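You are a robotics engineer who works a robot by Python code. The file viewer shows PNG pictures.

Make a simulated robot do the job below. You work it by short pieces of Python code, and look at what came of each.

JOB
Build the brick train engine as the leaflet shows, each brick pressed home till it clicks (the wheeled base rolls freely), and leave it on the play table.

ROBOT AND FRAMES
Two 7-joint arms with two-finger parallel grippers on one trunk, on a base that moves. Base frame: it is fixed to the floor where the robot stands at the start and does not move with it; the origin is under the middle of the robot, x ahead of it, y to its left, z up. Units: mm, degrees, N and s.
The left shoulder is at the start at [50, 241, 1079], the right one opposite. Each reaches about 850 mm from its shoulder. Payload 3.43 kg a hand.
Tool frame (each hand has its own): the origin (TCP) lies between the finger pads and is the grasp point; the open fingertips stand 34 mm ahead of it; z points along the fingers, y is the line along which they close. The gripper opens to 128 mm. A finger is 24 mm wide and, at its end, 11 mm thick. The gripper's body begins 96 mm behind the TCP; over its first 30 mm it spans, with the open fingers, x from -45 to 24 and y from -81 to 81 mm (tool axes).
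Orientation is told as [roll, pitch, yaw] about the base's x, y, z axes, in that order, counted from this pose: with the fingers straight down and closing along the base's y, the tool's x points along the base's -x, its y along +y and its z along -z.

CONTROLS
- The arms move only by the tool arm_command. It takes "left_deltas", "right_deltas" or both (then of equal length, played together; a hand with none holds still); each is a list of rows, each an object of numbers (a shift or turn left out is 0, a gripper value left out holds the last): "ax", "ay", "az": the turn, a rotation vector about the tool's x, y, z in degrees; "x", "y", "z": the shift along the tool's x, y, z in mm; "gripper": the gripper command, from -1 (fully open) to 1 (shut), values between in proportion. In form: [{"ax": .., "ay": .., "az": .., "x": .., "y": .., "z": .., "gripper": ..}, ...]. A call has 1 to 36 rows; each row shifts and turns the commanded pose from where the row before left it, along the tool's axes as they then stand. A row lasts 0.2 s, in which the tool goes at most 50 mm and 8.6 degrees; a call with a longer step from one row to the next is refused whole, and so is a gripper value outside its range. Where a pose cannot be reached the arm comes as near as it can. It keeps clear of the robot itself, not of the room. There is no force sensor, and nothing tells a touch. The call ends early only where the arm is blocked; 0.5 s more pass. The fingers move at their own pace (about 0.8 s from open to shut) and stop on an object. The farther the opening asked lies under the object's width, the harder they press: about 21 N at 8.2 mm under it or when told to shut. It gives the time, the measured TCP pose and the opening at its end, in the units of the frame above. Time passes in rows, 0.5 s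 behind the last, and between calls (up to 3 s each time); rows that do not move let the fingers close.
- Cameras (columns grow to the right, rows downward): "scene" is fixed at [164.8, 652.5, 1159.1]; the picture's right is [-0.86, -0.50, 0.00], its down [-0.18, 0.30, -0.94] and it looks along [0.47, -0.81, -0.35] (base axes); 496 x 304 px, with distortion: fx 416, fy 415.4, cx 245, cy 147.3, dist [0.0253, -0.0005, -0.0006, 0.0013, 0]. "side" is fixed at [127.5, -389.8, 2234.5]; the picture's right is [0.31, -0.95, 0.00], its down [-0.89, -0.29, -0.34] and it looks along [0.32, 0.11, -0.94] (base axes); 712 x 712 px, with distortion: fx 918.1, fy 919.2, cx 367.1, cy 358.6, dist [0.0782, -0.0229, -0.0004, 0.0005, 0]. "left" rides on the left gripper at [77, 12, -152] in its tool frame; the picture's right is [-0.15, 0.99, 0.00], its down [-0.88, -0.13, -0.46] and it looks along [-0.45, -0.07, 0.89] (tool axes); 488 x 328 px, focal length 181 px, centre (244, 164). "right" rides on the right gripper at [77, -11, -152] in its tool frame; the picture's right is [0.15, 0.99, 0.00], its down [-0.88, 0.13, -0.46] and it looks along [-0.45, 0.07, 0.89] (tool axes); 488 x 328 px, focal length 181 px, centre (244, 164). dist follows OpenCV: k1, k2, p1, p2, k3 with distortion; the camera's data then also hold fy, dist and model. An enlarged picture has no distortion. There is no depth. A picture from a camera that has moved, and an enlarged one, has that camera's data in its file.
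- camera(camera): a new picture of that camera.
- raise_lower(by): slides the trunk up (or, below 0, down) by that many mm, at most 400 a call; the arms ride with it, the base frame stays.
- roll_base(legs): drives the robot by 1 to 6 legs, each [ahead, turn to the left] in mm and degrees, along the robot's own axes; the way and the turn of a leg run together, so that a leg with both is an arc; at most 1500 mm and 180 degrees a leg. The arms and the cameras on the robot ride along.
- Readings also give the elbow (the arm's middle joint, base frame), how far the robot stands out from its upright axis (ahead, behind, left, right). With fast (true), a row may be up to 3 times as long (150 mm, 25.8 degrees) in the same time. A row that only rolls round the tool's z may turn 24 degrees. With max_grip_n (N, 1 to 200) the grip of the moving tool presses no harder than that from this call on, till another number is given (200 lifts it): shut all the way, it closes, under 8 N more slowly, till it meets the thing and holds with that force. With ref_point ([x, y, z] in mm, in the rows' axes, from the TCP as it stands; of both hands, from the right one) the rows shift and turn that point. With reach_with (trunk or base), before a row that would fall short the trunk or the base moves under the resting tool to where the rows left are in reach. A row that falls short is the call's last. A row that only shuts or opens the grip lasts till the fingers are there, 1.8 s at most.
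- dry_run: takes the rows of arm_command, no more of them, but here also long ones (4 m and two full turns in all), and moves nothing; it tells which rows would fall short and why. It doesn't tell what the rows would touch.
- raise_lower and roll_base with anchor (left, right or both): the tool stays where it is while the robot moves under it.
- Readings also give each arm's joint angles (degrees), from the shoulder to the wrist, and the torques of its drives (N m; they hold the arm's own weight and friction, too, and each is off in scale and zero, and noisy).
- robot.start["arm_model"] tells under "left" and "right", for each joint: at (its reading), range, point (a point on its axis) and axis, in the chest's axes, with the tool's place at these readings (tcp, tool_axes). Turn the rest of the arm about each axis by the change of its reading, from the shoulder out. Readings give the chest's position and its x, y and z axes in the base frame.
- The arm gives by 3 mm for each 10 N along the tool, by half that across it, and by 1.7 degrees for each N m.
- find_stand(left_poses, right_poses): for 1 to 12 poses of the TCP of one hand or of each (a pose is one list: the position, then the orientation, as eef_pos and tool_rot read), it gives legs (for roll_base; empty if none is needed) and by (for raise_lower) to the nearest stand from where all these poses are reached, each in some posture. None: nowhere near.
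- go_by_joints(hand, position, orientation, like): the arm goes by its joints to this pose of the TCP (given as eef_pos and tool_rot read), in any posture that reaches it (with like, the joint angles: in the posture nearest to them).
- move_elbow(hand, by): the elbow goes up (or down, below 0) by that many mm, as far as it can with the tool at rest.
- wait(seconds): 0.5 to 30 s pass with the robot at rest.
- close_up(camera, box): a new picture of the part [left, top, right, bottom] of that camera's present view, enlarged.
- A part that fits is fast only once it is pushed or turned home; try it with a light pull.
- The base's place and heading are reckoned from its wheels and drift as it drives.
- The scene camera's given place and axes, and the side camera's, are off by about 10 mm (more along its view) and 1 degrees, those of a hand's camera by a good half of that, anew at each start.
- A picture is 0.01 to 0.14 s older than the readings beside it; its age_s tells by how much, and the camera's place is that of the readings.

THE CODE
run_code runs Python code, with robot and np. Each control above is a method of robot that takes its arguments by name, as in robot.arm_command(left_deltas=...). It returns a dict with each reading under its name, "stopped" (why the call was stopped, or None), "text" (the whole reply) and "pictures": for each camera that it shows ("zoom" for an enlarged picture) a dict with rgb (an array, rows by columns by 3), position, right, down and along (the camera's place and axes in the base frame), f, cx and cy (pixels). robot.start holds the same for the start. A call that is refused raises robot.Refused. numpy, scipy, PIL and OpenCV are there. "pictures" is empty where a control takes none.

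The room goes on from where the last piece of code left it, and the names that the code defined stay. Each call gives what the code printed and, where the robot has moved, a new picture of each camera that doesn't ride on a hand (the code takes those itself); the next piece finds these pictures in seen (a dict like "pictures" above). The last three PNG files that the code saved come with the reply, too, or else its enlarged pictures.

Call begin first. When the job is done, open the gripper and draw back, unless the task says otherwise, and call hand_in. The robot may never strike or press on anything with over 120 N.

Request:
begin()

```text
The code runs in /workdir/runs/start0.
time: 0.0
left_eef_pos: [440.7, 7.0, 1051.0]
left_tool_rot: [0.0, 0.0, 0.1]
left_width: 128.0
left_joint angles: [104.5, 7.8, -70.4, 77.5, 100.4, -113.7, 74.5]
left_joint torques: [13.76, 0.95, 6.35, -0.92, 0.04, -0.12, 0.04]
left_elbow: [348.2, 266.0, 1162.9]
right_eef_pos: [363.4, -355.5, 1022.3]
right_tool_rot: [-0.1, 0.0, -0.1]
right_width: 128.1
right_joint angles: [-10.5, 122.2, 26.5, 110.9, -55.7, 90.5, -148.3]
right_joint torques: [7.09, 7.73, 4.7, -3.22, 0.02, 0.0, -0.06]
right_elbow: [98.7, -499.9, 1249.1]
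trunk travel left (down, up): [-250.0, 151.0]
robot x, y, heading: [0.6, 0.9, 0.1]
stands out: [486.0, 280.0, 332.0, 573.0]
chest position: [0.8, -0.8, 1078.4]
chest axes: [[1.0, 0.0, 0.0], [0.0, 1.0, 0.0], [0.0, 0.0, 1.0]]
at 0 s; pictures: scene, side
```

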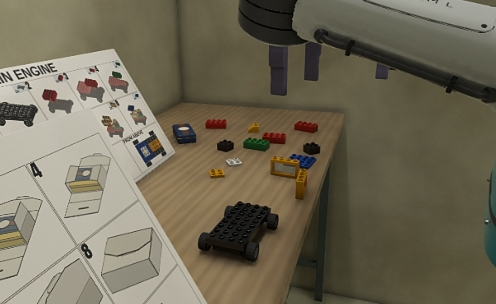

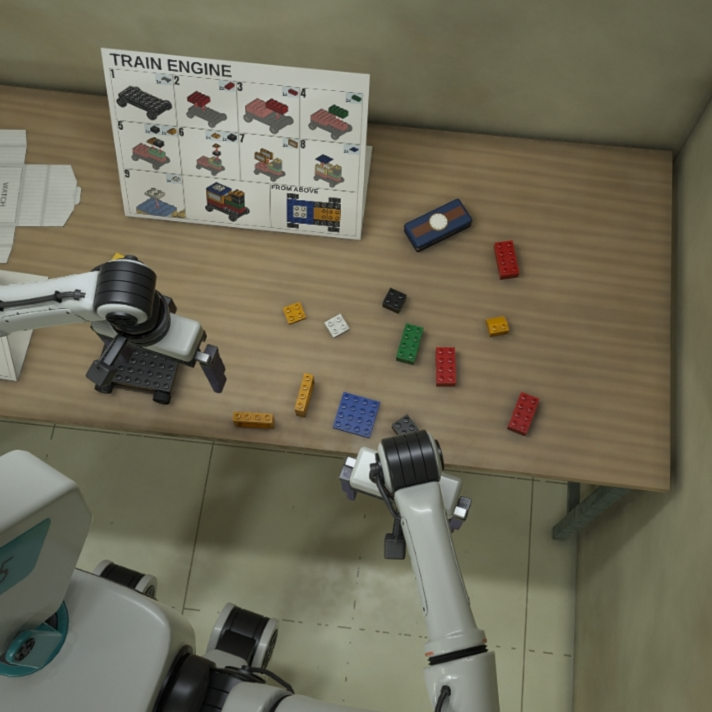

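```python
from PIL import Image
import json
print(robot.start.keys())
print(robot.start['arm_model'])
def save(p,name,scale=1):
    im=Image.fromarray(p['rgb'])
    if scale!=1: im=im.resize((int(im.width*scale),int(im.height*scale)),Image.LANCZOS)
    im.save(name)
r=robot.close_up(camera='side',box=[95,40,385,250]); save(r['pictures']['zoom'],'a.png')
print({k:v for k,v in r['pictures']['zoom'].items() if k!='rgb'}, r['pictures']['zoom']['rgb'].shape)
print(r['text'])
r=robot.close_up(camera='side',box=[220,180,560,450]); save(r['pictures']['zoom'],'b.png')
r=robot.close_up(camera='scene',box=[160,100,340,280]); save(r['pictures']['zoom'],'c.png')
```

```text
dict_keys(['stopped', 'text', 'time', 'left_eef_pos', 'left_tool_rot', 'left_width', 'left_joint angles', 'left_joint torques', 'left_elbow', 'right_eef_pos', 'right_tool_rot', 'right_width', 'right_joint angles', 'right_joint torques', 'right_elbow', 'trunk travel left (down, up)', 'robot x, y, heading', 'stands out', 'chest position', 'chest axes', 'pictures', 'arm_model'])
{'left': {'at': [104.52, 7.81, -70.37, 77.51, 100.41, -113.72, 74.46], 'range': [[-66.0, 170.0], [-23.0, 147.0], [-147.0, 147.0], [2.0, 144.0], [-164.0, 164.0], [-115.0, 115.0], [-172.0, 172.0]], 'point': [[50.0, 176.7, 0.0], [50.0, 241.1, 0.0], [139.2, 253.8, 23.1], [348.1, 264.6, 84.1], [390.3, 186.7, 126.1], [440.5, 6.8, 208.2], [440.5, 6.8, 153.2]], 'axis': [[0.0, -1.0, 0.0], [-0.2507, 0.0, 0.9681], [-0.9591, -0.1359, -0.2484], [0.2803, -0.3328, -0.9004], [-0.2462, 0.8817, -0.4025], [-0.9632, -0.2689, 0.0001], [0.0, 0.0002, 1.0]], 'slides': [False, False, False, False, False, False, False], 'tcp': [440.5, 6.7, -27.8], 'tool_axes': [[-1.0, -0.001, 0.0], [-0.001, 1.0, -0.0002], [0.0, -0.0002, -1.0]]}, 'right': {'at': [-10.46, 122.24, 26.51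, 110.93, -55.66, 90.46, -148.3], 'range': [[-66.0, 170.0], [-23.0, 147.0], [-147.0, 147.0], [2.0, 144.0], [-164.0, 164.0], [-115.0, 115.0], [-172.0, 172.0]], 'point': [[50.0, -176.8, 0.0], [50.0, -241.2, 0.0], [59.0, -319.8, 48.8], [99.0, -498.6, 166.8], [189.3, -462.3, 178.8], [363.0, -355.3, 180.4], [363.0, -355.4, 125.4]], 'axis': [[0.0, -1.0, 0.0], [-0.9834, 0.0, 0.1816], [0.0969, -0.8458, 0.5246], [-0.3015, 0.4773, 0.8254], [0.8513, 0.5246, 0.0076], [-0.5246, 0.8514, -0.0005], [-0.0002, -0.0007, -1.0]], 'slides': [False, False, False, False, False, False, False], 'tcp': [363.0, -355.5, -55.6], 'tool_axes': [[-1.0, 0.0011, 0.0002], [0.0011, 1.0, -0.0007], [-0.0002, -0.0007, -1.0]]}}
{'position': array([ 127.5, -389.8, 2234.5]), 'right': array([ 0.3134, -0.9496,  0.    ]), 'down': array([-0.8931, -0.2948, -0.3399]), 'along': array([ 0.3227,  0.1065, -0.9405]), 'f': 2269.4, 'cx': 667.7, 'cy': 878.6, 'age_s': 0.046} (712, 712, 3)
2.47 times; it has an f, cx and cy of its own
at 0 s; pictures: a.png, b.png, c.png
```

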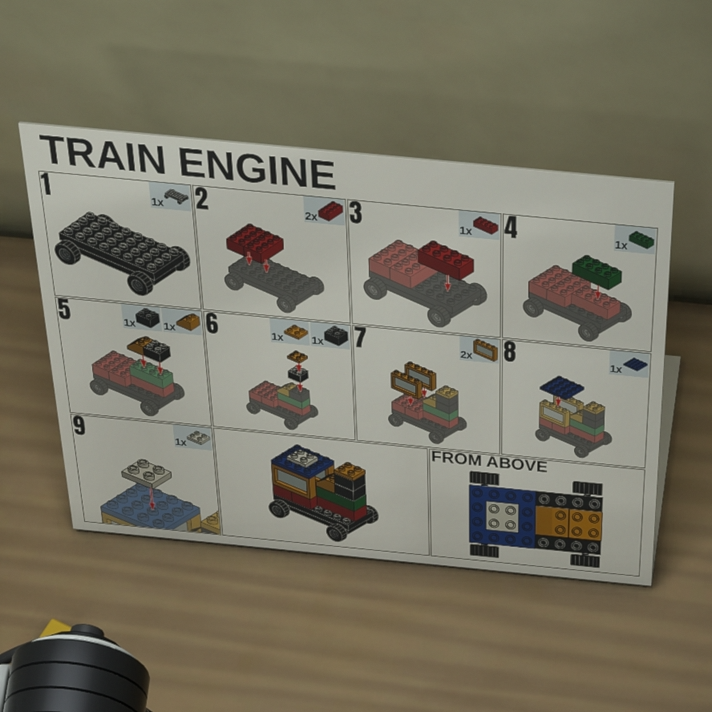

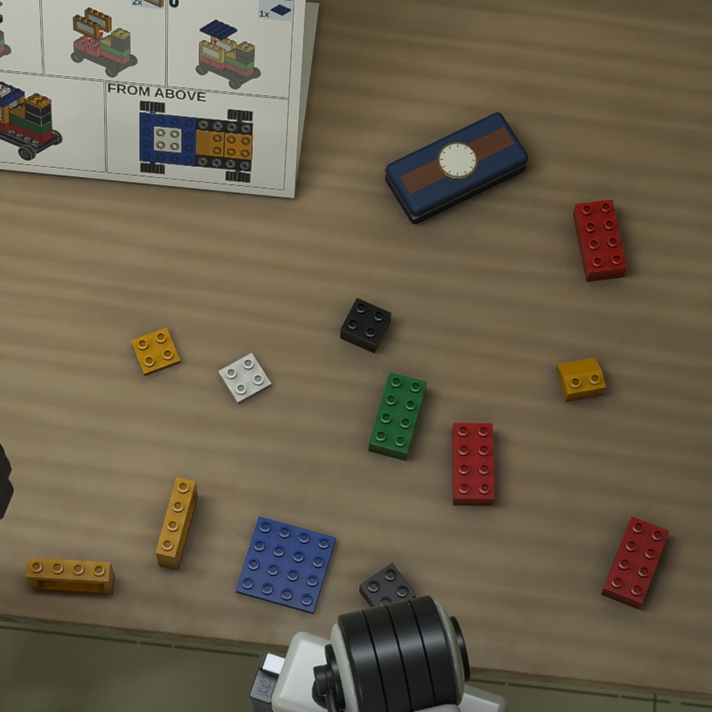

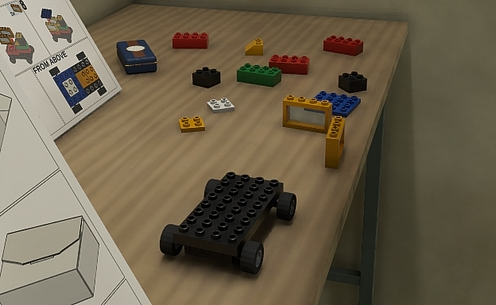

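```python
def zoom(cam,box,name=None,scale=1):
    r=robot.close_up(camera=cam,box=list(map(int,box))); p=r['pictures']['zoom']
    if name: save(p,name,scale)
    return p
zoom('side',[105,50,225,170],'a.png',1.5)
zoom('side',[235,65,355,185],'b.png',1.5)
zoom('side',[115,115,235,235],'c.png',1.5)
```

```text
at 0 s; pictures: a.png, b.png, c.png
```

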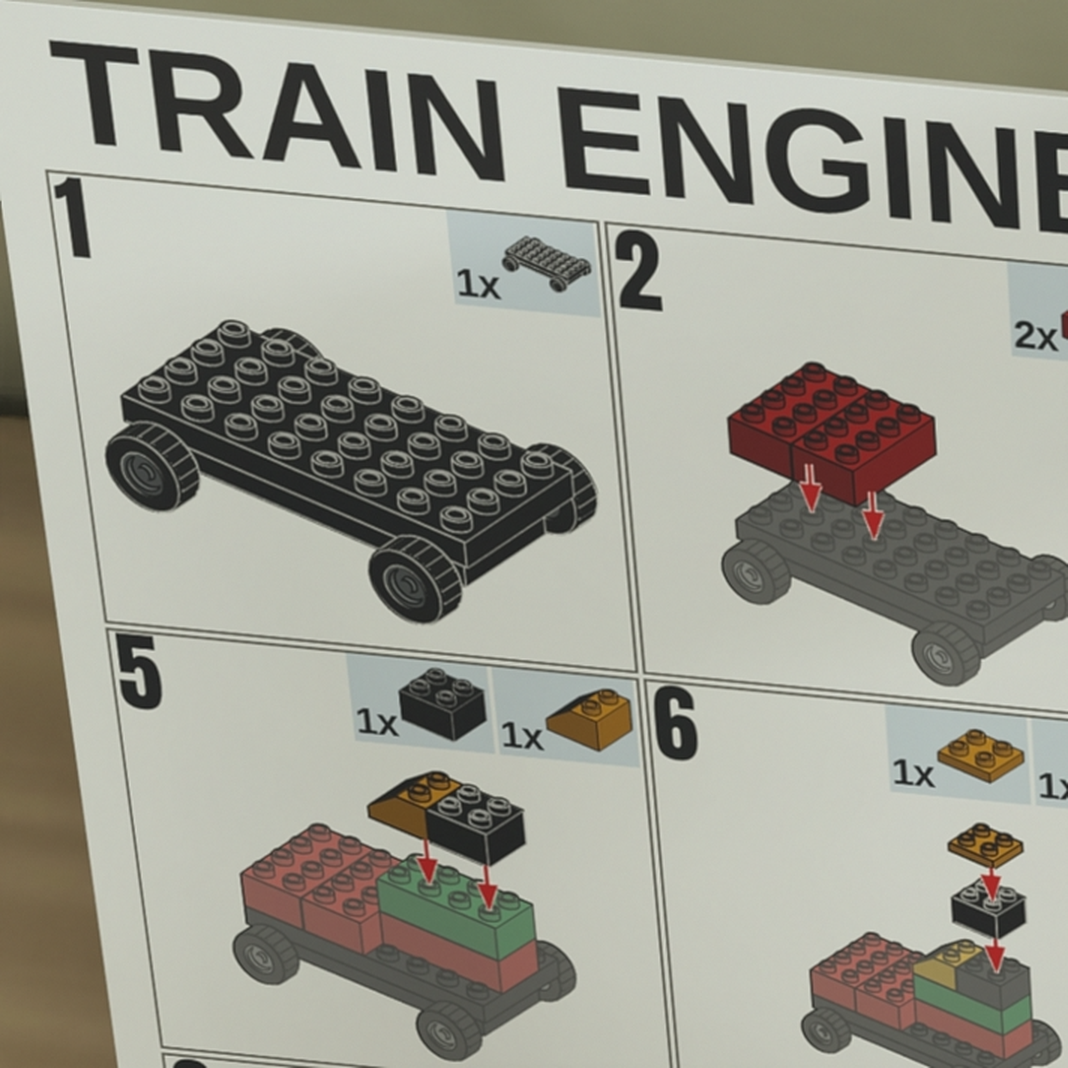

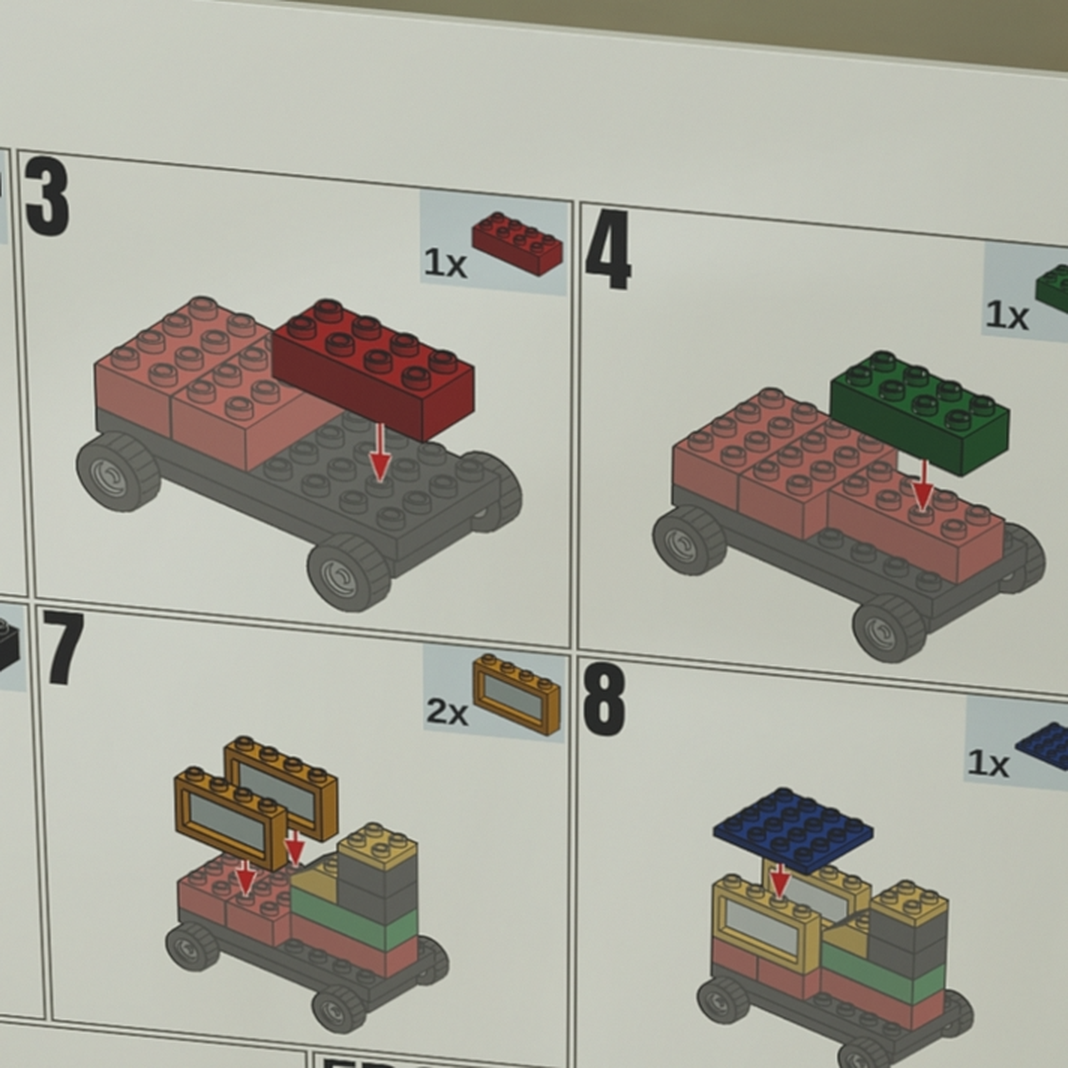

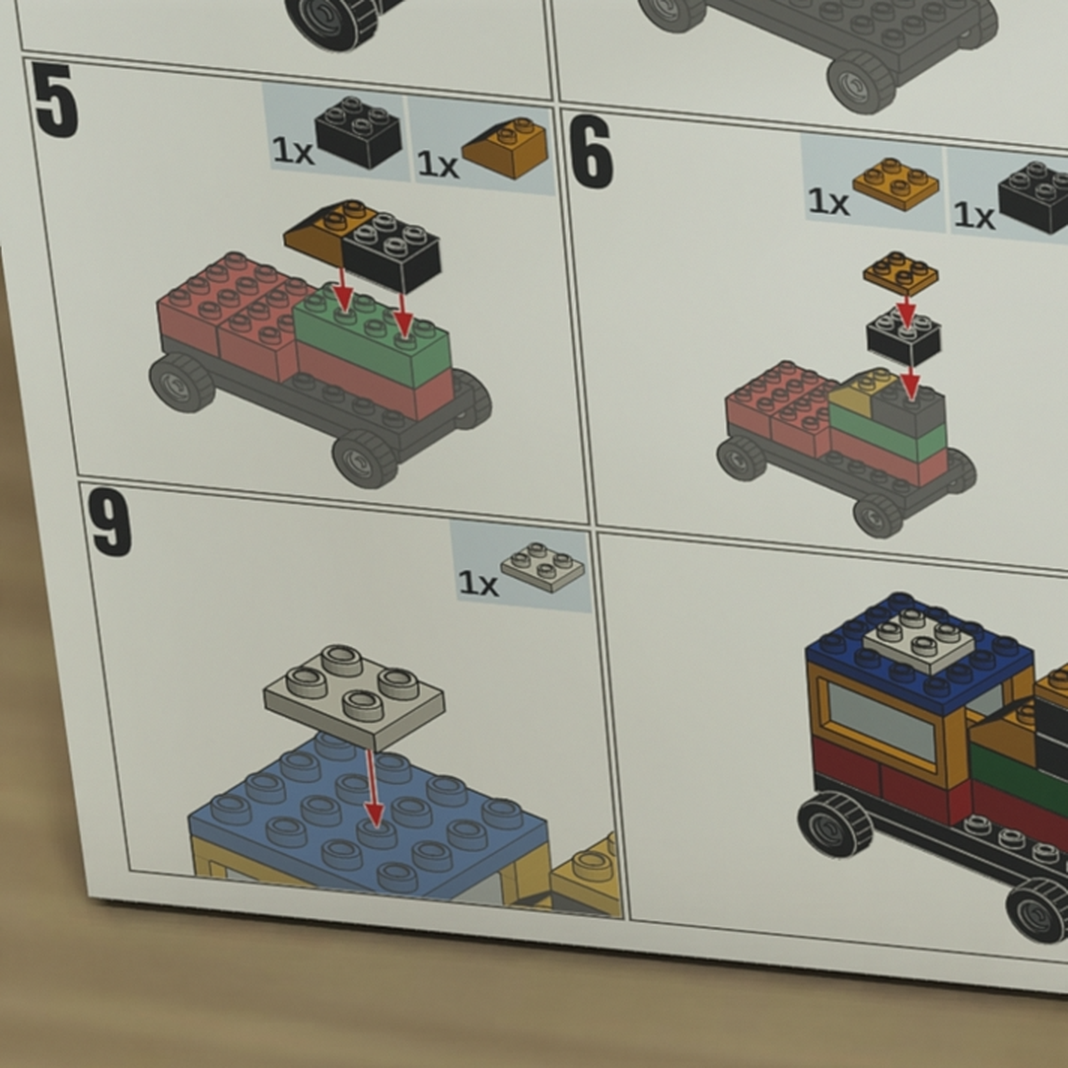

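```python
zoom('side',[245,120,365,240],'a.png',1.5)
zoom('side',[175,115,295,235],'b.png',1.5)
zoom('side',[170,50,290,170],'c.png',1.5)
```

```text
at 0 s; pictures: a.png, b.png, c.png
```

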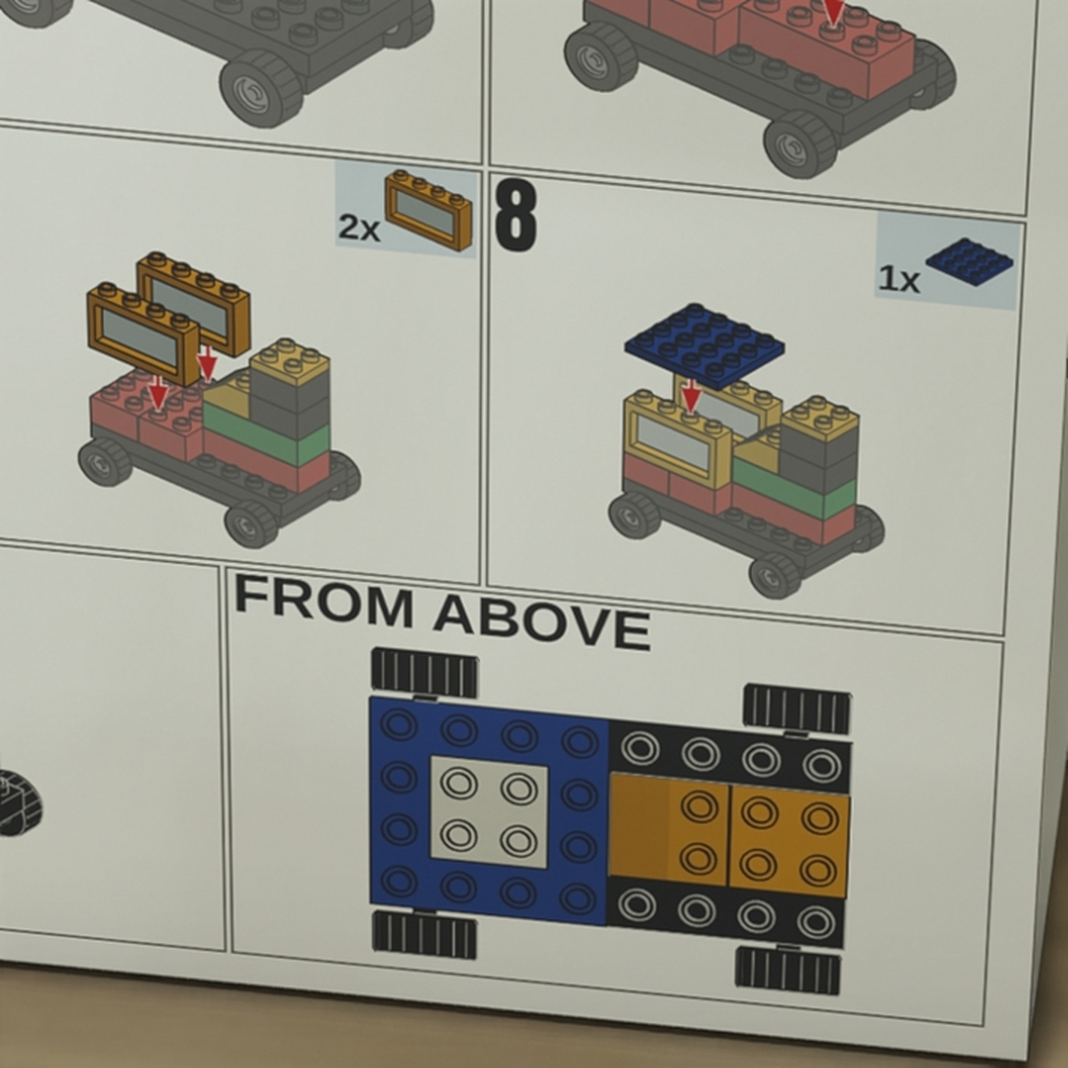

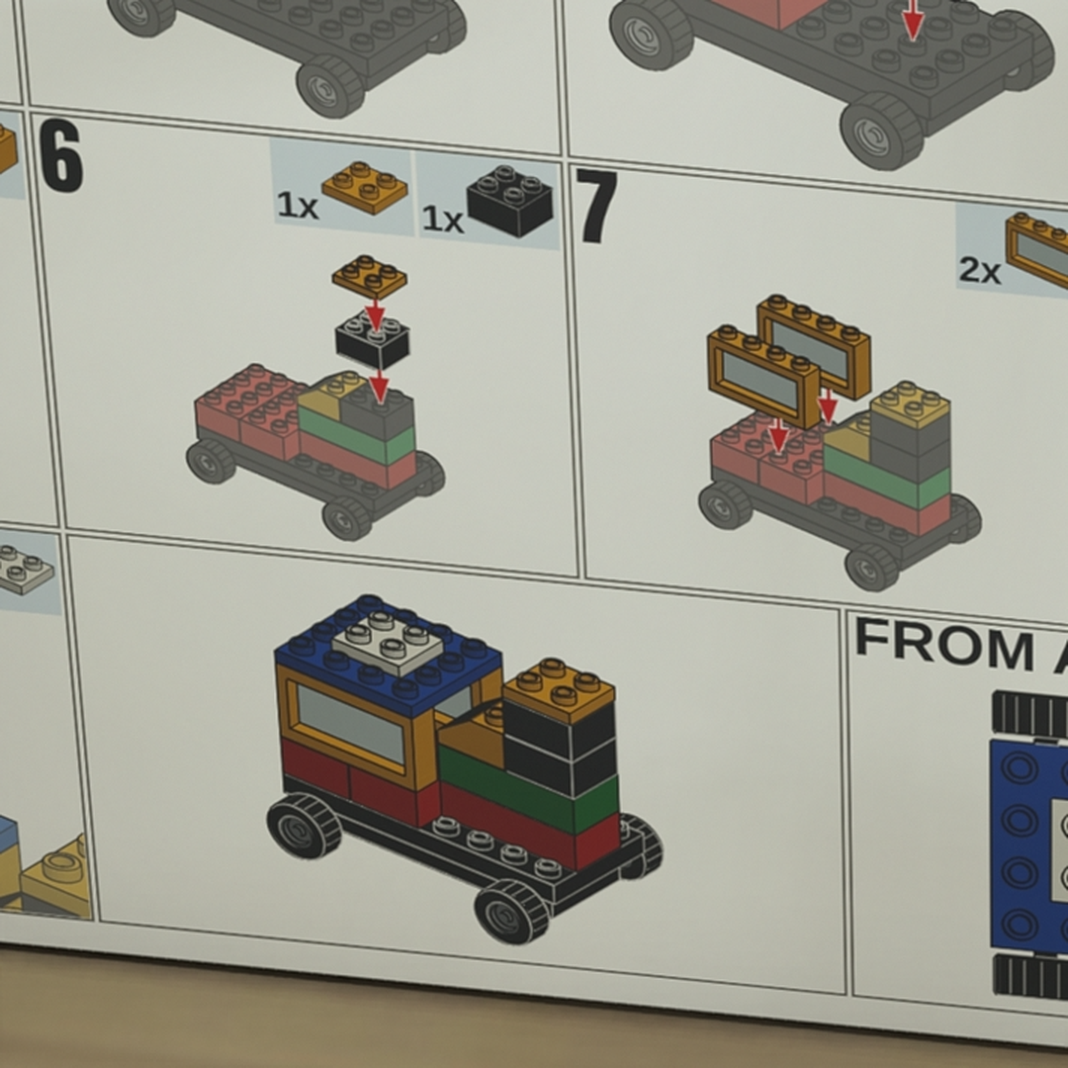

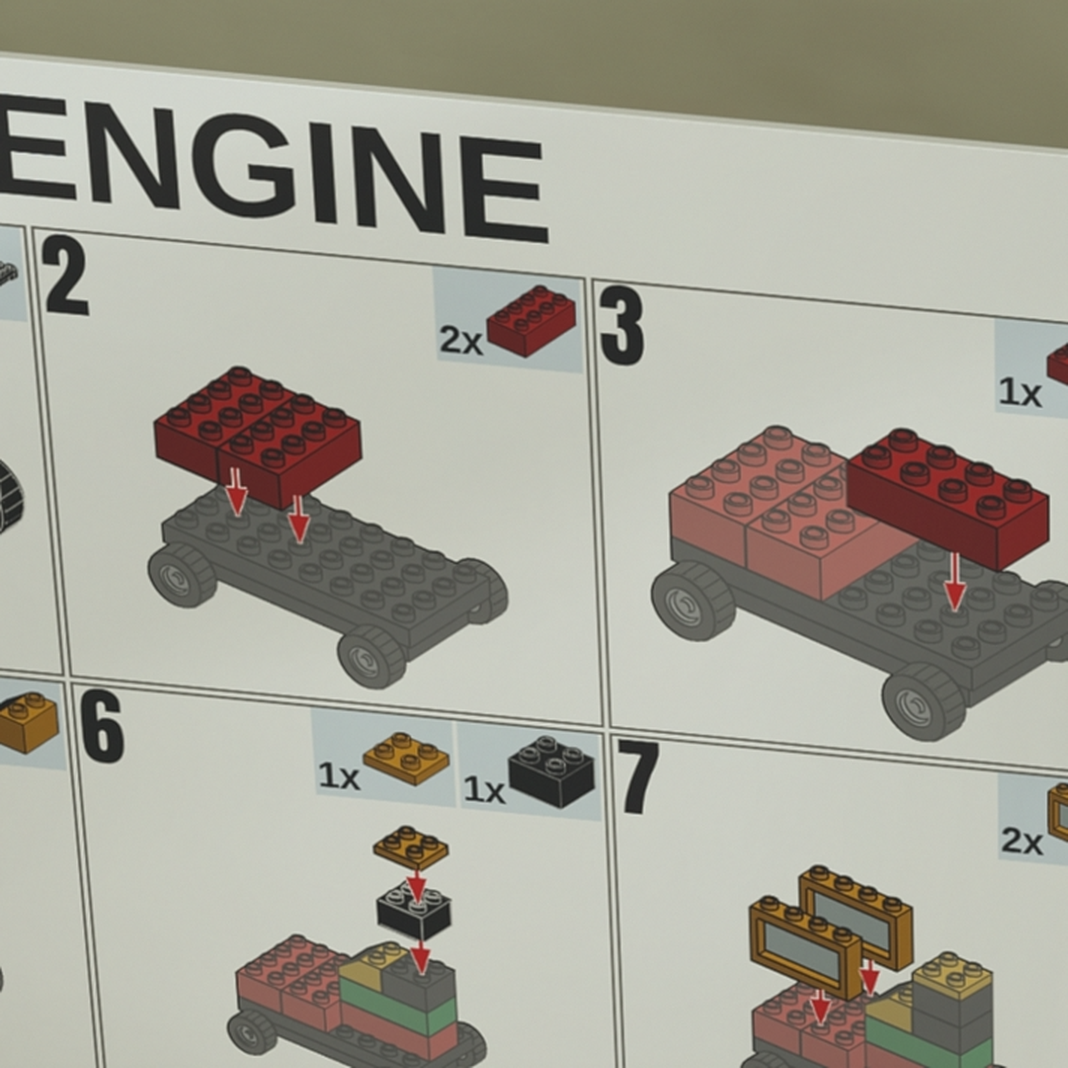

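```python
pl=robot.camera(camera='left')['pictures']['left']; pr=robot.camera(camera='right')['pictures']['right']
save(pl,'a.png',2); save(pr,'b.png',2)
for p in (pl,pr, robot.start['pictures']['side'], robot.start['pictures']['scene']): print({k:v for k,v in p.items() if k!='rgb'})
zoom('side',[0,180,280,460],'c.png',1.3)
```

```text
{'position': array([ 363.7,   19.2, 1203.9]), 'right': array([ 1.447e-01,  9.895e-01, -6.000e-04]), 'down': array([ 0.8807, -0.1285,  0.456 ]), 'along': array([ 0.4511, -0.0666, -0.89  ]), 'f': 181.1, 'cx': 244.0, 'cy': 164.0, 'age_s': 0.025}
{'position': array([ 285.7, -366.7, 1175.6]), 'right': array([-0.1452,  0.9894, -0.0013]), 'down': array([0.8807, 0.1299, 0.4554]), 'along': array([ 0.4507,  0.0649, -0.8903]), 'f': 181.1, 'cx': 244.0, 'cy': 164.0, 'age_s': 0.015}
{'position': array([ 127.5, -389.8, 2234.5]), 'right': array([ 0.3134, -0.9496,  0.    ]), 'down': array([-0.8931, -0.2948, -0.3399]), 'along': array([ 0.3227,  0.1065, -0.9405]), 'f': 918.1, 'cx': 367.1, 'cy': 358.6, 'fy': 919.2, 'dist': array([ 0.0782, -0.0229, -0.0004,  0.0005,  0.    ]), 'model': 'radial', 'age_s': 0.046}
{'position': array([ 164.8,  652.5, 1159.1]), 'right': array([-0.8646, -0.5025,  0.    ]), 'down': array([-0.1752,  0.3015, -0.9372]), 'along': array([ 0.471 , -0.8103, -0.3487]), 'f': 416.0, 'cx': 245.0, 'cy': 147.3, 'fy': 415.4, 'dist': array([ 0.0253, -0.0005, -0.0006,  0.0013,  0.    ]), 'model': 'radial', 'age_s': 0.052}
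at 0 s; pictures: a.png, b.png, c.png
```

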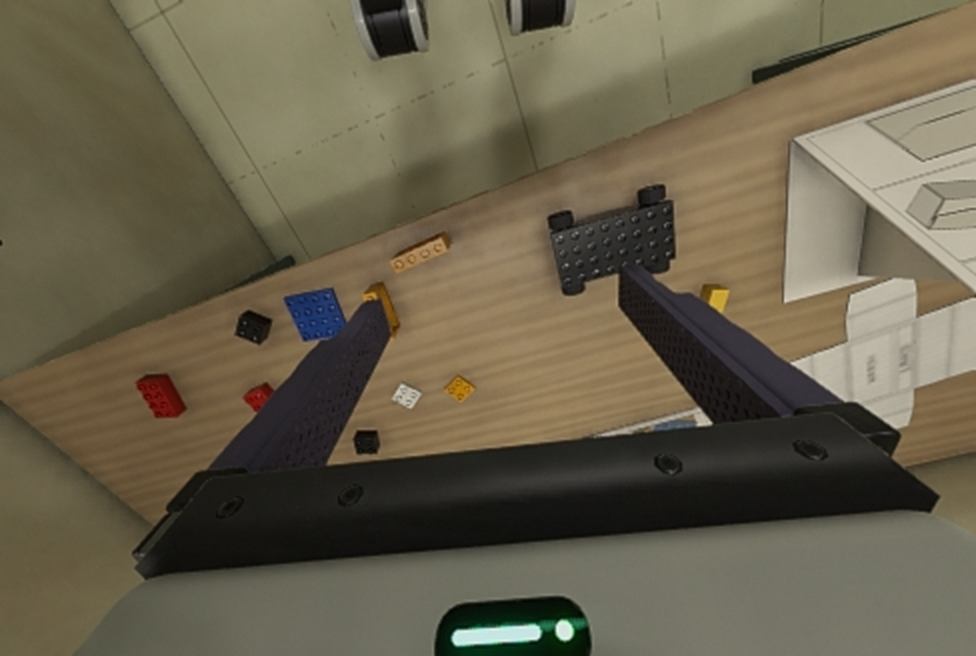

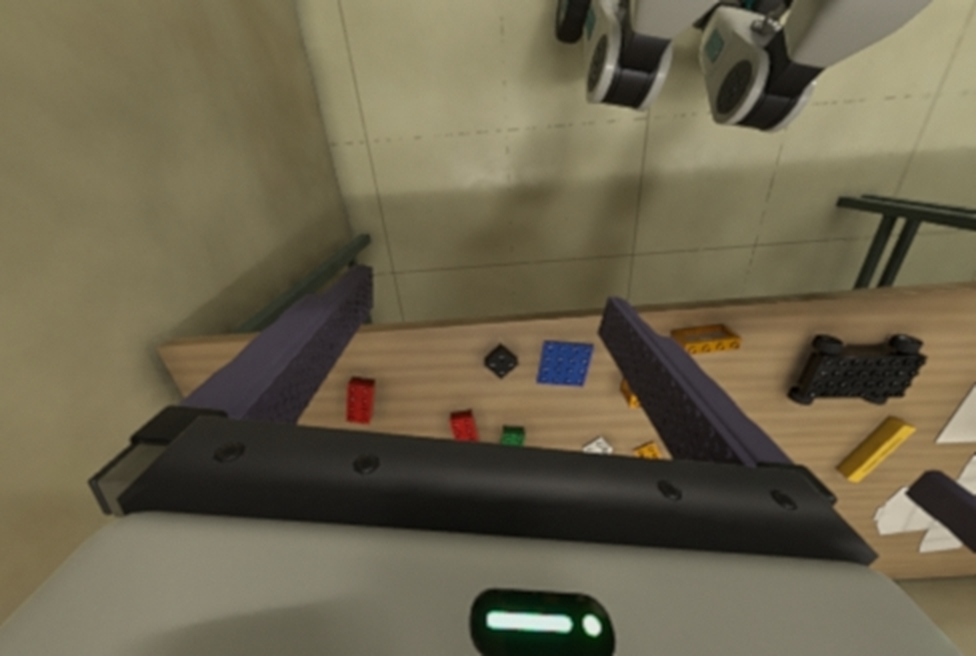

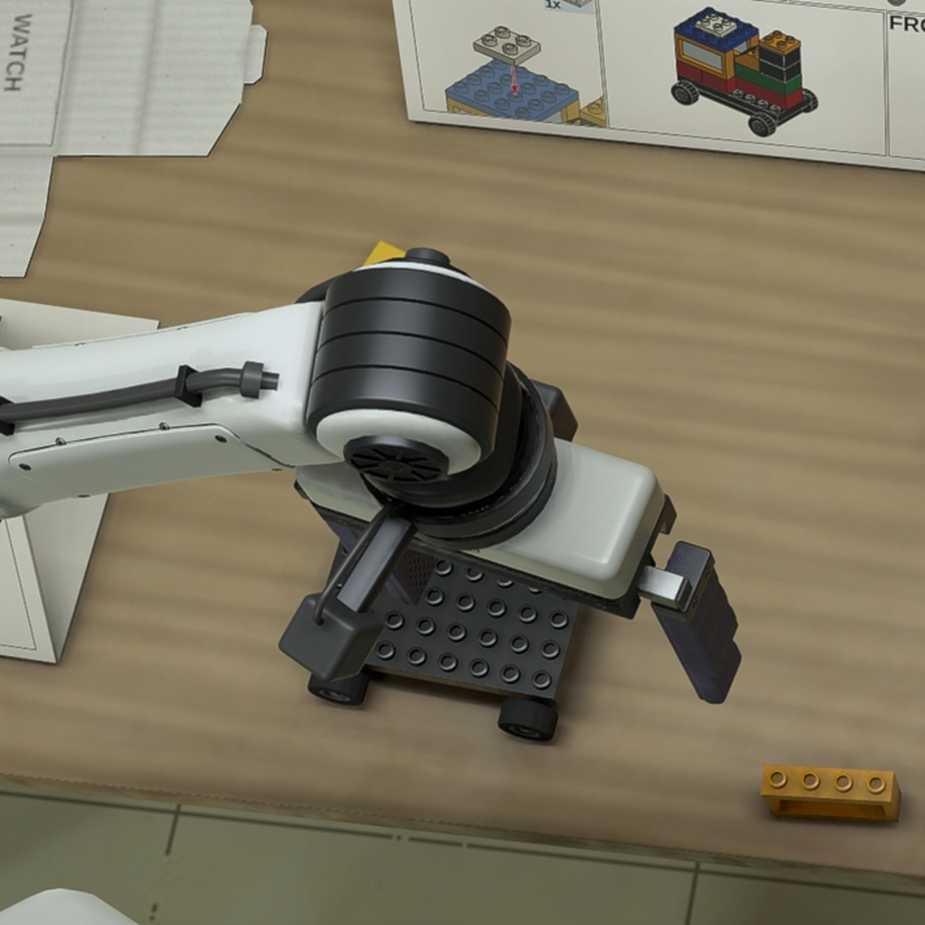

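```python
import cv2
from scipy.spatial.transform import Rotation as Rot
from scipy.optimize import least_squares
np.set_printoptions(precision=2,suppress=True,linewidth=150)
def Rc(p): return np.array([p['right'],p['down'],p['along']])
def ray(p,uv):
    u,v=uv
    if 'dist' in p:
        K=np.array([[p['f'],0,p['cx']],[0,p['fy'],p['cy']],[0,0,1.]])
        x,y=cv2.undistortPoints(np.array([[[u,v]]],float),K,np.array(p['dist']))[0,0]
    else: x,y=(u-p['cx'])/p['f'],(v-p['cy'])/p['f']
    d=np.array([x,y,1.])@Rc(p); return np.array(p['position'],float),d/np.linalg.norm(d)
def bp(p,uv,z):
    o,d=ray(p,uv); return o+d*(z-o[2])/d[2]
def proj(p,X):
    X=np.atleast_2d(X); c=(X-p['position'])@Rc(p).T
    if 'dist' in p:
        K=np.array([[p['f'],0,p['cx']],[0,p['fy'],p['cy']],[0,0,1.]])
        return cv2.projectPoints(c,np.zeros(3),np.zeros(3),K,np.array(p['dist']))[0][:,0]
    return np.c_[p['f']*c[:,0]/c[:,2]+p['cx'],p['f']*c[:,1]/c[:,2]+p['cy']]
def tri(obs):
    A=np.zeros((3,3));b=np.zeros(3)
    rs=[ray(p,uv) for p,uv in obs]
    for o,d in rs:
        M=np.eye(3)-np.outer(d,d);A+=M;b+=M@o
    X=np.linalg.solve(A,b)
    return X,[np.linalg.norm(np.cross(X-o,d)) for o,d in rs]
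ps=robot.start['pictures']['side']; pc=robot.start['pictures']['scene']
print('white',tri([(ps,(336.5,325)),(pc,(233.5,161)),(pl,(203,198))]))
print('orange',tri([(ps,(294,312)),(pc,(217,172.5)),(pl,(229.5,194))]))
print('blue',tri([(ps,(356.5,414)),(pl,(158,157)),(pr,(282.5,181.5))]))
print('red',tri([(ps,(523.5,411.5)),(pc,(306,124.5)),(pl,(78,197)),(pr,(180,200))]))
for n,uv in dict(white=(336.5,325),orange=(294,312),blue=(356.5,414),red1=(523.5,411.5),red2=(446,365),red3=(506,258),green=(410,342),blk1=(395,298),blk2=(405,426),slope=(497,325),win1=(304,392),win2=(253,417),base=(138,368),tbl1=(0,418),tbl2=(668,490),tbl3=(672,150),leaf1=(124,217),leaf2=(361,240),watch=(438,222),stand=(18,380),stand2=(48,277)).items():
    print(n,bp(ps,uv,800))
```

```text
white (array([ 671.74, -153.21,  770.87]), [np.float64(1.7303710400609116), np.float64(5.278927901265848), np.float64(6.378745887093041)])
orange (array([669.89, -74.83, 770.37]), [np.float64(3.0017429356826923), np.float64(6.606621098735292), np.float64(7.070758445329363)])
blue (array([ 528.84, -233.75,  772.53]), [np.float64(4.9018120344871345), np.float64(0.5290218700384937), np.float64(4.899277114624323)])
red (array([ 616.55, -497.12,  782.45]), [np.float64(2.2375205547156534), np.float64(2.8193166672292516), np.float64(4.743694706921259), np.float64(3.7030011339934275)])
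white [ 660.59 -159.62  800.  ]
orange [660.43 -83.73 800.  ]
blue [ 523.47 -240.97  800.  ]
red1 [ 612.64 -497.02  800.  ]
red2 [ 649.95 -354.96  800.  ]
red3 [ 869.7  -397.05  800.  ]
green [ 670.16 -286.23  800.  ]
blk1 [ 738.53 -238.11  800.  ]
blk2 [ 528.95 -321.87  800.  ]
slope [ 745.04 -415.84  800.  ]
win1 [ 532.06 -147.36  800.  ]
win2 [466.16 -83.15 800.  ]
base [485.71 126.   800.  ]
tbl1 [338.71 300.59 800.  ]
tbl2 [ 559.78 -743.03  800.  ]
tbl3 [1165.89 -620.32  800.  ]
leaf1 [735.96 258.18 800.  ]
leaf2 [ 824.48 -148.57  800.  ]
watch [ 899.84 -265.62  800.  ]
stand [405.96 301.72 800.  ]
stand2 [589.48 334.05 800.  ]
at 0 s; pictures: none, as the robot has not moved
```

```python
import time, os
print(os.cpu_count())
R0=np.diag([-1.,1,-1])
def rpy2R(rpy): return Rot.from_euler('xyz',rpy,degrees=True).as_matrix()@R0
def R2rpy(R): return Rot.from_matrix(R@R0.T).as_euler('xyz',degrees=True)
S=robot.start
def pose(r,h): return np.array(r[h+'_eef_pos'],float), rpy2R(r[h+'_tool_rot'])
for h,p in (('left',pl),('right',pr)):
    P,R=pose(S,h); print(h,(p['position']-P)@R, Rc(p)@R)
r=robot.camera(camera='right'); print(r.keys()); print(r['text'])
print({k:v for k,v in r['pictures']['right'].items() if k!='rgb'})
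print(robot.find_stand(right_poses=[[880,-400,815,0,0,0],[616,-497,815,0,0,0],[500,0,900,0,0,0]]))
for n,uv in dict(white=(336.5,325),orange=(294,312),blue=(356.5,414),red1=(523.5,411.5),red2=(446,365),red3=(506,258),green=(410,342),blk1=(395,298),blk2=(405,426),slope=(497,325),win1=(304,392),win2=(253,417),base=(138,368),tbl1=(0,418),tbl2=(668,490),tbl3=(672,150),leaf1=(124,217),leaf2=(361,240),watch=(438,222),stand=(18,380),stand2=(48,277)).items():
    print(n,bp(ps,uv,770))
zoom('side',[0,400,312,712],'a.png')
```

```text
2
left [  76.98   12.33 -152.9 ] [[-0.15  0.99  0.  ]
 [-0.88 -0.13 -0.46]
 [-0.45 -0.07  0.89]]
right [  77.68  -11.6  -153.28] [[ 0.15  0.99 -0.  ]
 [-0.88  0.13 -0.46]
 [-0.45  0.07  0.89]]
dict_keys(['stopped', 'text', 'taken', 'pictures'])
taken
{'position': array([ 285.7, -366.7, 1175.6]), 'right': array([-0.15,  0.99, -0.  ]), 'down': array([0.88, 0.13, 0.46]), 'along': array([ 0.45,  0.06, -0.89]), 'f': 181.1, 'cx': 244.0, 'cy': 164.0, 'age_s': 0.015}
{'stopped': None, 'text': 'legs: [[0.0, -26.6], [335.4, 0.0], [0.0, 41.6]]\nby: 100.0', 'legs': [[0.0, -26.6], [335.4, 0.0], [0.0, 41.6]], 'by': 100.0, 'pictures': {}}
white [ 671.74 -154.81  770.  ]
orange [671.57 -77.32 770.  ]
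blue [ 531.76 -237.86  770.  ]
red1 [ 622.78 -499.26  770.  ]
red2 [ 660.88 -354.23  770.  ]
red3 [ 885.22 -397.2   770.  ]
green [ 681.51 -284.06  770.  ]
blk1 [ 751.3  -234.94  770.  ]
blk2 [ 537.35 -320.45  770.  ]
slope [ 757.95 -416.39  770.  ]
win1 [ 540.52 -142.29  770.  ]
win2 [473.24 -76.74 770.  ]
base [493.2  136.79 770.  ]
tbl1 [343.13 315.02 770.  ]
tbl2 [ 568.82 -750.42  770.  ]
tbl3 [1187.61 -625.14  770.  ]
leaf1 [748.69 271.73 770.  ]
leaf2 [ 839.06 -143.53  770.  ]
watch [ 915.99 -263.02  770.  ]
stand [411.78 316.18 770.  ]
stand2 [599.14 349.19 770.  ]
at 0 s; pictures: scene, side, a.png
```

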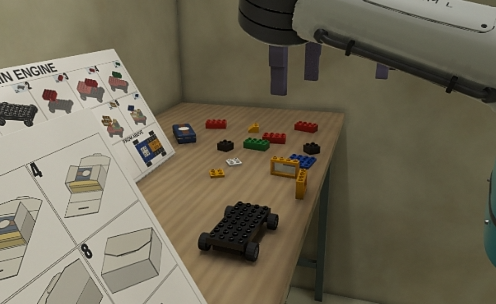

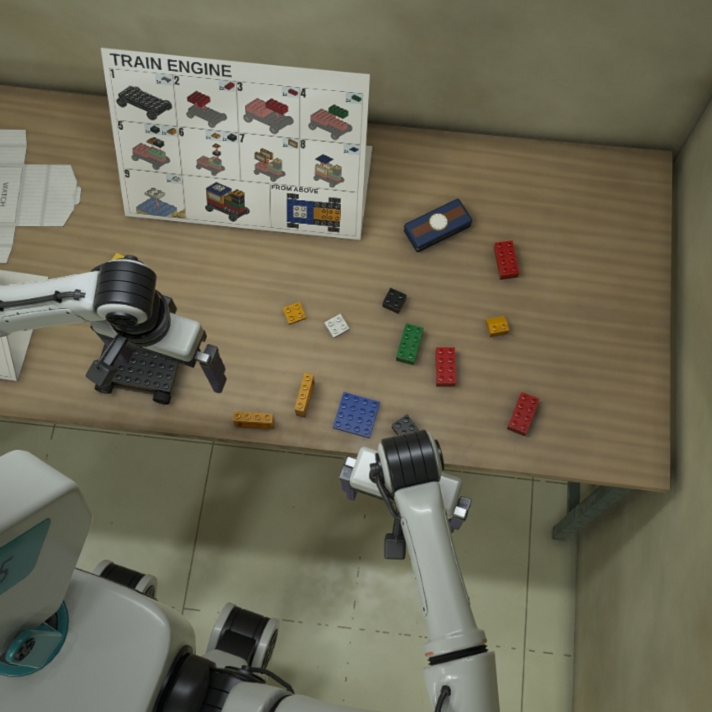

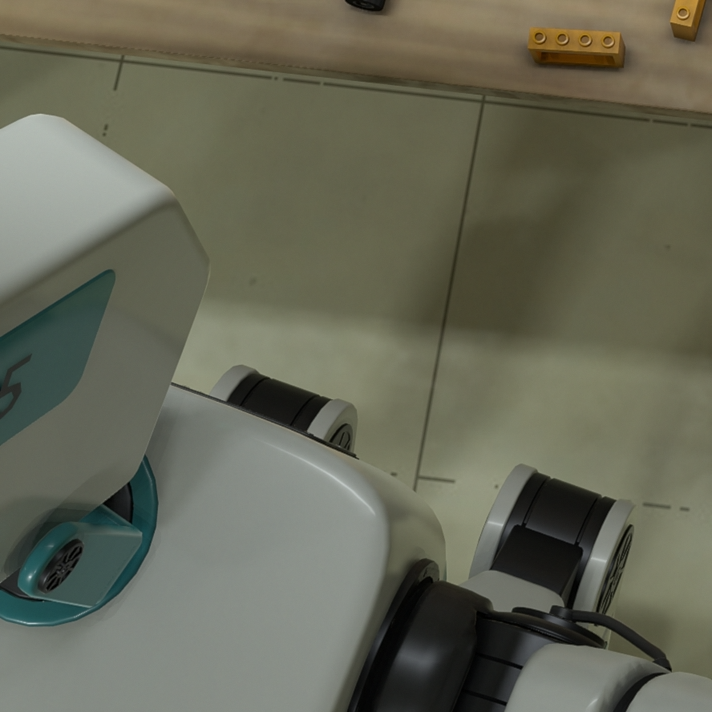

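```python
print('rknee',tri([(ps,(245,635)),(pr,(314,35)),(pl,(196,8))]))
print('lknee',tri([(ps,(127,580)),(pr,(385,45)),(pl,(271,0))]))
print('leaf top right',tri([(ps,(370,73)),(pc,(113,49))]))
print('leaf bot right',tri([(ps,(361,240)),(pc,(175,153))]))
print('tbl corner',tri([(ps,(668,490)),(pc,(345,112)),(pr,(79,172)),(pl,(0,190))]))
for z in (1000,1100,1200): print('chest',bp(ps,(150,590),z),bp(ps,(190,625),z))
print('wall floor', bp(ps,(578,560),0),bp(ps,(572,700),0), bp(pr,(150,0),0),bp(pr,(178,115),0))
print('left legs',bp(pr,(420,101),0),bp(pl,(377,38),0),'right legs',bp(pr,(184,118),0),bp(ps,(556,530),0))
print('head',bp(ps,(92,515),1400),bp(ps,(92,515),1500))
```

```text
rknee (array([ 141.84, -129.17,  372.98]), [np.float64(12.57710789939509), np.float64(10.338153261022779), np.float64(7.353913269575394)])
lknee (array([157.57, 124.64, 405.26]), [np.float64(22.20706794555348), np.float64(28.475236681657567), np.float64(16.98752731423411)])
leaf top right (array([ 993.94, -108.8 , 1024.8 ]), [np.float64(0.7315207765950559), np.float64(0.7315207765951984)])
leaf bot right (array([ 842.47, -142.51,  760.97]), [np.float64(0.9798579010213867), np.float64(0.9798579010211156)])
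tbl corner (array([ 573.48, -752.92,  762.62]), [np.float64(2.3914222111548042), np.float64(1.0254099223763105), np.float64(7.484939449786992), np.float64(6.613367688462873)])
chest [ 159.04  -82.04 1000.  ] [ 134.71 -147.88 1000.  ]
chest [ 156.49 -106.97 1100.  ] [ 134.13 -167.48 1100.  ]
chest [ 153.93 -131.9  1200.  ] [ 133.54 -187.07 1200.  ]
wall floor [ 567.81 -773.21    0.  ] [ 262.44 -831.6     0.  ] [  40.58 -878.      0.  ] [ 593.6  -750.61    0.  ]
left legs [289.3  731.94   0.  ] [308.5  766.33   0.  ] right legs [ 607.33 -712.63    0.  ] [ 620.05 -706.79    0.  ]
head [ 193.42 -106.32 1400.  ] [ 185.52 -140.29 1500.  ]
at 0 s; pictures: none, as the robot has not moved
```

```python
LAST=dict(S)
CMD={h:pose(S,h) for h in ('left','right')}
def upd(r):
    global LAST
    if 'left_eef_pos' in r: LAST=r
    if r.get('stopped'): print('STOPPED:',r['stopped'])
    return r
def rows_between(P0,R0_,P1,R1,step=30,astep=6,n=None):
    dr=Rot.from_matrix(R0_.T@R1).as_rotvec(); ang=np.degrees(np.linalg.norm(dr)); d=np.linalg.norm(P1-P0)
    if n is None: n=int(max(1,np.ceil(d/step),np.ceil(ang/astep)))
    rows=[];R=R0_
    for i in range(n):
        t=R.T@((P1-P0)/n); a=np.degrees(dr/n)
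        rows.append(dict(x=float(t[0]),y=float(t[1]),z=float(t[2]),ax=float(a[0]),ay=float(a[1]),az=float(a[2])))
        R=R@Rot.from_rotvec(dr/n).as_matrix()
    return rows
def show(h,r=None):
    r=r or LAST
    P,R=pose(r,h); Pc,Rc_=CMD[h]
    print(h,'t',r['time'],'pos',P,'rot',np.array(r[h+'_tool_rot']),'w',r[h+'_width'],'err',P-Pc,np.degrees(Rot.from_matrix(R@Rc_.T).as_rotvec()),'J',np.array(r[h+'_joint angles']).round(0),'elb',np.array(r[h+'_elbow']).round(0))
def move(h,P=None,R=None,step=30,astep=6,grip=None,dry=False,verbose=True,**kw):
    P0,R0_=CMD[h]
    P=P0 if P is None else np.array(P,float)
    if R is None: R=R0_
    R=np.array(R,float)
    if R.shape==(3,): R=rpy2R(R)
    rows=rows_between(P0,R0_,P,R,step,astep)
    if grip is not None: rows[0]['gripper']=float(grip)
    if dry: return robot.dry_run(**{h+'_deltas':rows_between(P0,R0_,P,R,n=min(36,len(rows)))})['text']
    for i in range(0,len(rows),36):
        r=upd(robot.arm_command(**{h+'_deltas':rows[i:i+36]},**kw))
        if r.get('stopped'):
            print(r['text'][:600]); CMD[h]=pose(r,h); show(h); raise RuntimeError('stopped')
    CMD[h]=(P,R)
    if verbose: show(h)
    return r
print(move('right',[380,-250,1060],[0,0,0],dry=True))
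r=move('right',[380,-250,1060],[0,0,0]); print(r['text'])
```

```text
every row is in reach
right t 1.3 pos [ 380.5 -247.  1062.6] rot [-0.3  0.1 -0.1] w 128.1 err [0.5 3.  2.6] [-0.3  0.1 -0.1] J [ -23.  137.   45.  106.  -46.   89. -136.] elb [ 153. -444. 1290.]
time: 1.3
left_eef_pos: [440.6, 7.1, 1050.7]
left_tool_rot: [0.0, 0.0, 0.1]
left_width: 128.0
left_joint angles: [104.5, 7.8, -70.4, 77.5, 100.4, -113.8, 74.5]
left_joint torques: [14.1, 0.65, 6.53, -1.28, 0.09, -0.13, 0.06]
left_elbow: [348.2, 266.0, 1162.9]
right_eef_pos: [380.5, -247.0, 1062.6]
right_tool_rot: [-0.3, 0.1, -0.1]
right_width: 128.1
right_joint angles: [-22.7, 136.8, 45.4, 106.4, -46.0, 89.1, -136.2]
right_joint torques: [9.16, 3.75, 4.35, -3.47, 0.11, 0.08, 0.03]
right_elbow: [153.3, -444.3, 1289.8]
right joints allow a turn about the tool's z of: [310.0, -40.0]
trunk travel left (down, up): [-250.0, 151.0]
robot x, y, heading: [0.6, 0.9, 0.1]
stands out: [485.0, 280.0, 332.0, 517.0]
chest position: [0.7, -0.8, 1078.0]
chest axes: [[1.0, 0.0, 0.0001], [0.0, 1.0, 0.0], [-0.0001, 0.0, 1.0]]
at 1 s; pictures: scene, side
```

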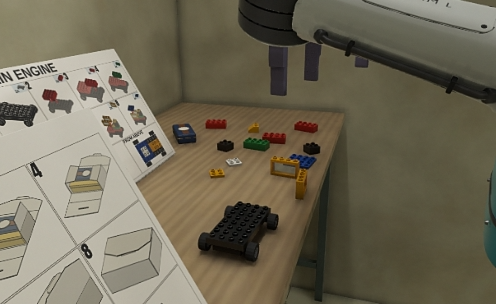

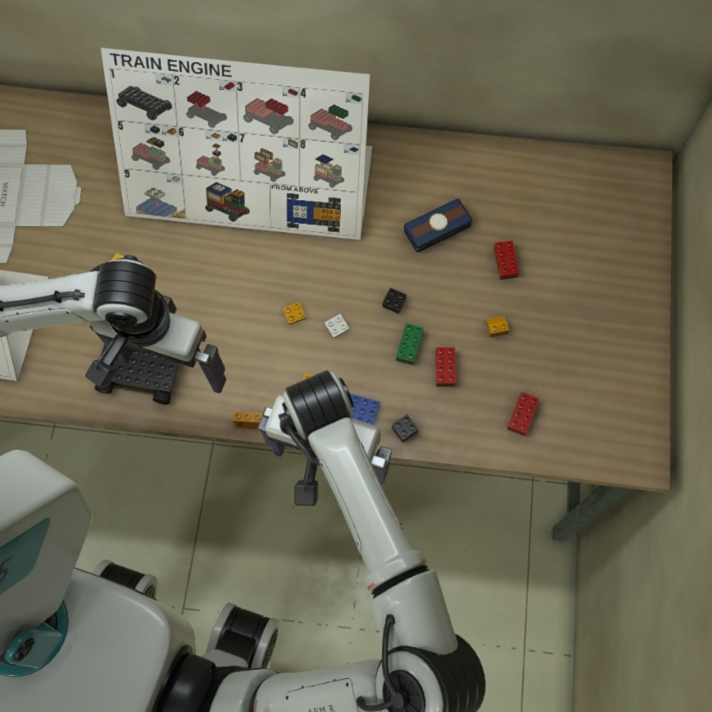

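```python
r=upd(robot.wait(seconds=1)); show('right')
th=np.radians(11.9); U=np.array([np.cos(th),np.sin(th),0]); V=np.array([-np.sin(th),np.cos(th),0]); Z=np.array([0,0,1.])
T=180*U-200*V; a=np.degrees(np.arctan2(T[1],T[0])); print(T,a)
r=upd(robot.roll_base(legs=[[0,float(a)],[float(np.linalg.norm(T)),0],[0,float(11.9-a)]])); print(r['text'])
CMD={h:pose(r,h) for h in ('left','right')}
```

```text
right t 2.3 pos [ 380.1 -247.3 1062.7] rot [0. 0. 0.] w 128.1 err [0.1 2.7 2.7] [0. 0. 0.] J [ -23.  137.   45.  106.  -46.   89. -136.] elb [ 154. -445. 1292.]
[ 217.37 -158.59    0.  ] -36.112787504183345
time: 8.3
left_eef_pos: [656.6, -69.2, 1049.7]
left_tool_rot: [0.0, 0.1, 11.2]
left_width: 128.0
left_joint angles: [104.5, 7.8, -70.3, 77.5, 100.4, -113.8, 74.4]
left_joint torques: [14.33, 0.63, 6.3, -1.54, 0.13, -0.19, 0.06]
left_elbow: [516.6, 165.8, 1163.5]
right_eef_pos: [646.5, -329.6, 1063.1]
right_tool_rot: [-0.1, 0.0, 11.0]
right_width: 128.1
right_joint angles: [-22.6, 136.6, 45.3, 106.5, -46.0, 89.0, -136.3]
right_joint torques: [8.74, 3.63, 4.3, -3.92, 0.02, 0.0, -0.03]
right_elbow: [462.2, -567.7, 1290.8]
trunk travel left (down, up): [-250.0, 151.0]
robot x, y, heading: [222.6, -161.6, 11.0]
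stands out: [486.0, 280.0, 332.0, 518.0]
chest position: [225.4, -161.0, 1079.7]
chest axes: [[0.9811, 0.1937, 0.0], [-0.1937, 0.9811, -0.0001], [0.0, 0.0001, 1.0]]
at 8 s; pictures: scene, side
```

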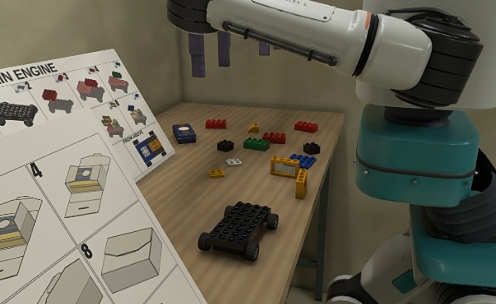

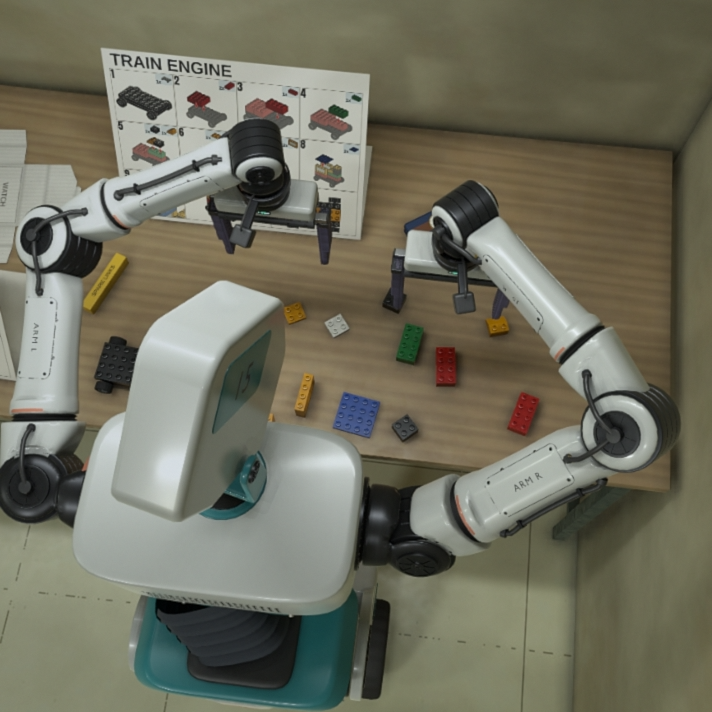

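```python
t0=time.time()
print(move('right',[640,-300,920],[0,0,12],dry=True))
r=move('right',[640,-300,920],[0,0,12]); r=upd(robot.wait(seconds=0.5)); show('right')
print(time.time()-t0)
p=robot.camera(camera='right')['pictures']['right']; save(p,'a.png',2)
print(time.time()-t0)
z=zoom('right',[200,100,281,155],'b.png',2); print({k:v for k,v in z.items() if k!='rgb'},z['rgb'].shape)
print(time.time()-t0)
P,R=pose(LAST,'right'); print((p['position']-P)@R)
```

```text
every row is in reach
right t 9.9 pos [ 641.8 -299.6  920.5] rot [ 0.3  0.1 12.1] w 128.1 err [1.8 0.4 0.5] [0.27 0.16 0.1 ] J [ -38.  137.   43.  120.  -60.   69. -125.] elb [ 517. -554. 1255.]
right t 10.4 pos [ 641.9 -299.6  920.4] rot [ 0.3  0.1 12.2] w 128.1 err [1.9 0.4 0.4] [0.27 0.16 0.2 ] J [ -38.  137.   43.  120.  -60.   69. -125.] elb [ 517. -554. 1255.]
0.8047208786010742
1.6246123313903809
{'position': array([ 568.7, -327.2, 1071. ]), 'right': array([-0.35,  0.94,  0.  ]), 'down': array([0.83, 0.31, 0.46]), 'along': array([ 0.43,  0.16, -0.89]), 'f': 1079.9, 'cx': 264.9, 'cy': 381.7, 'age_s': 0.044} (328, 488, 3)
2.313771963119507
[  77.64  -10.72 -150.52]
at 10 s; pictures: scene, side, a.png, b.png
```

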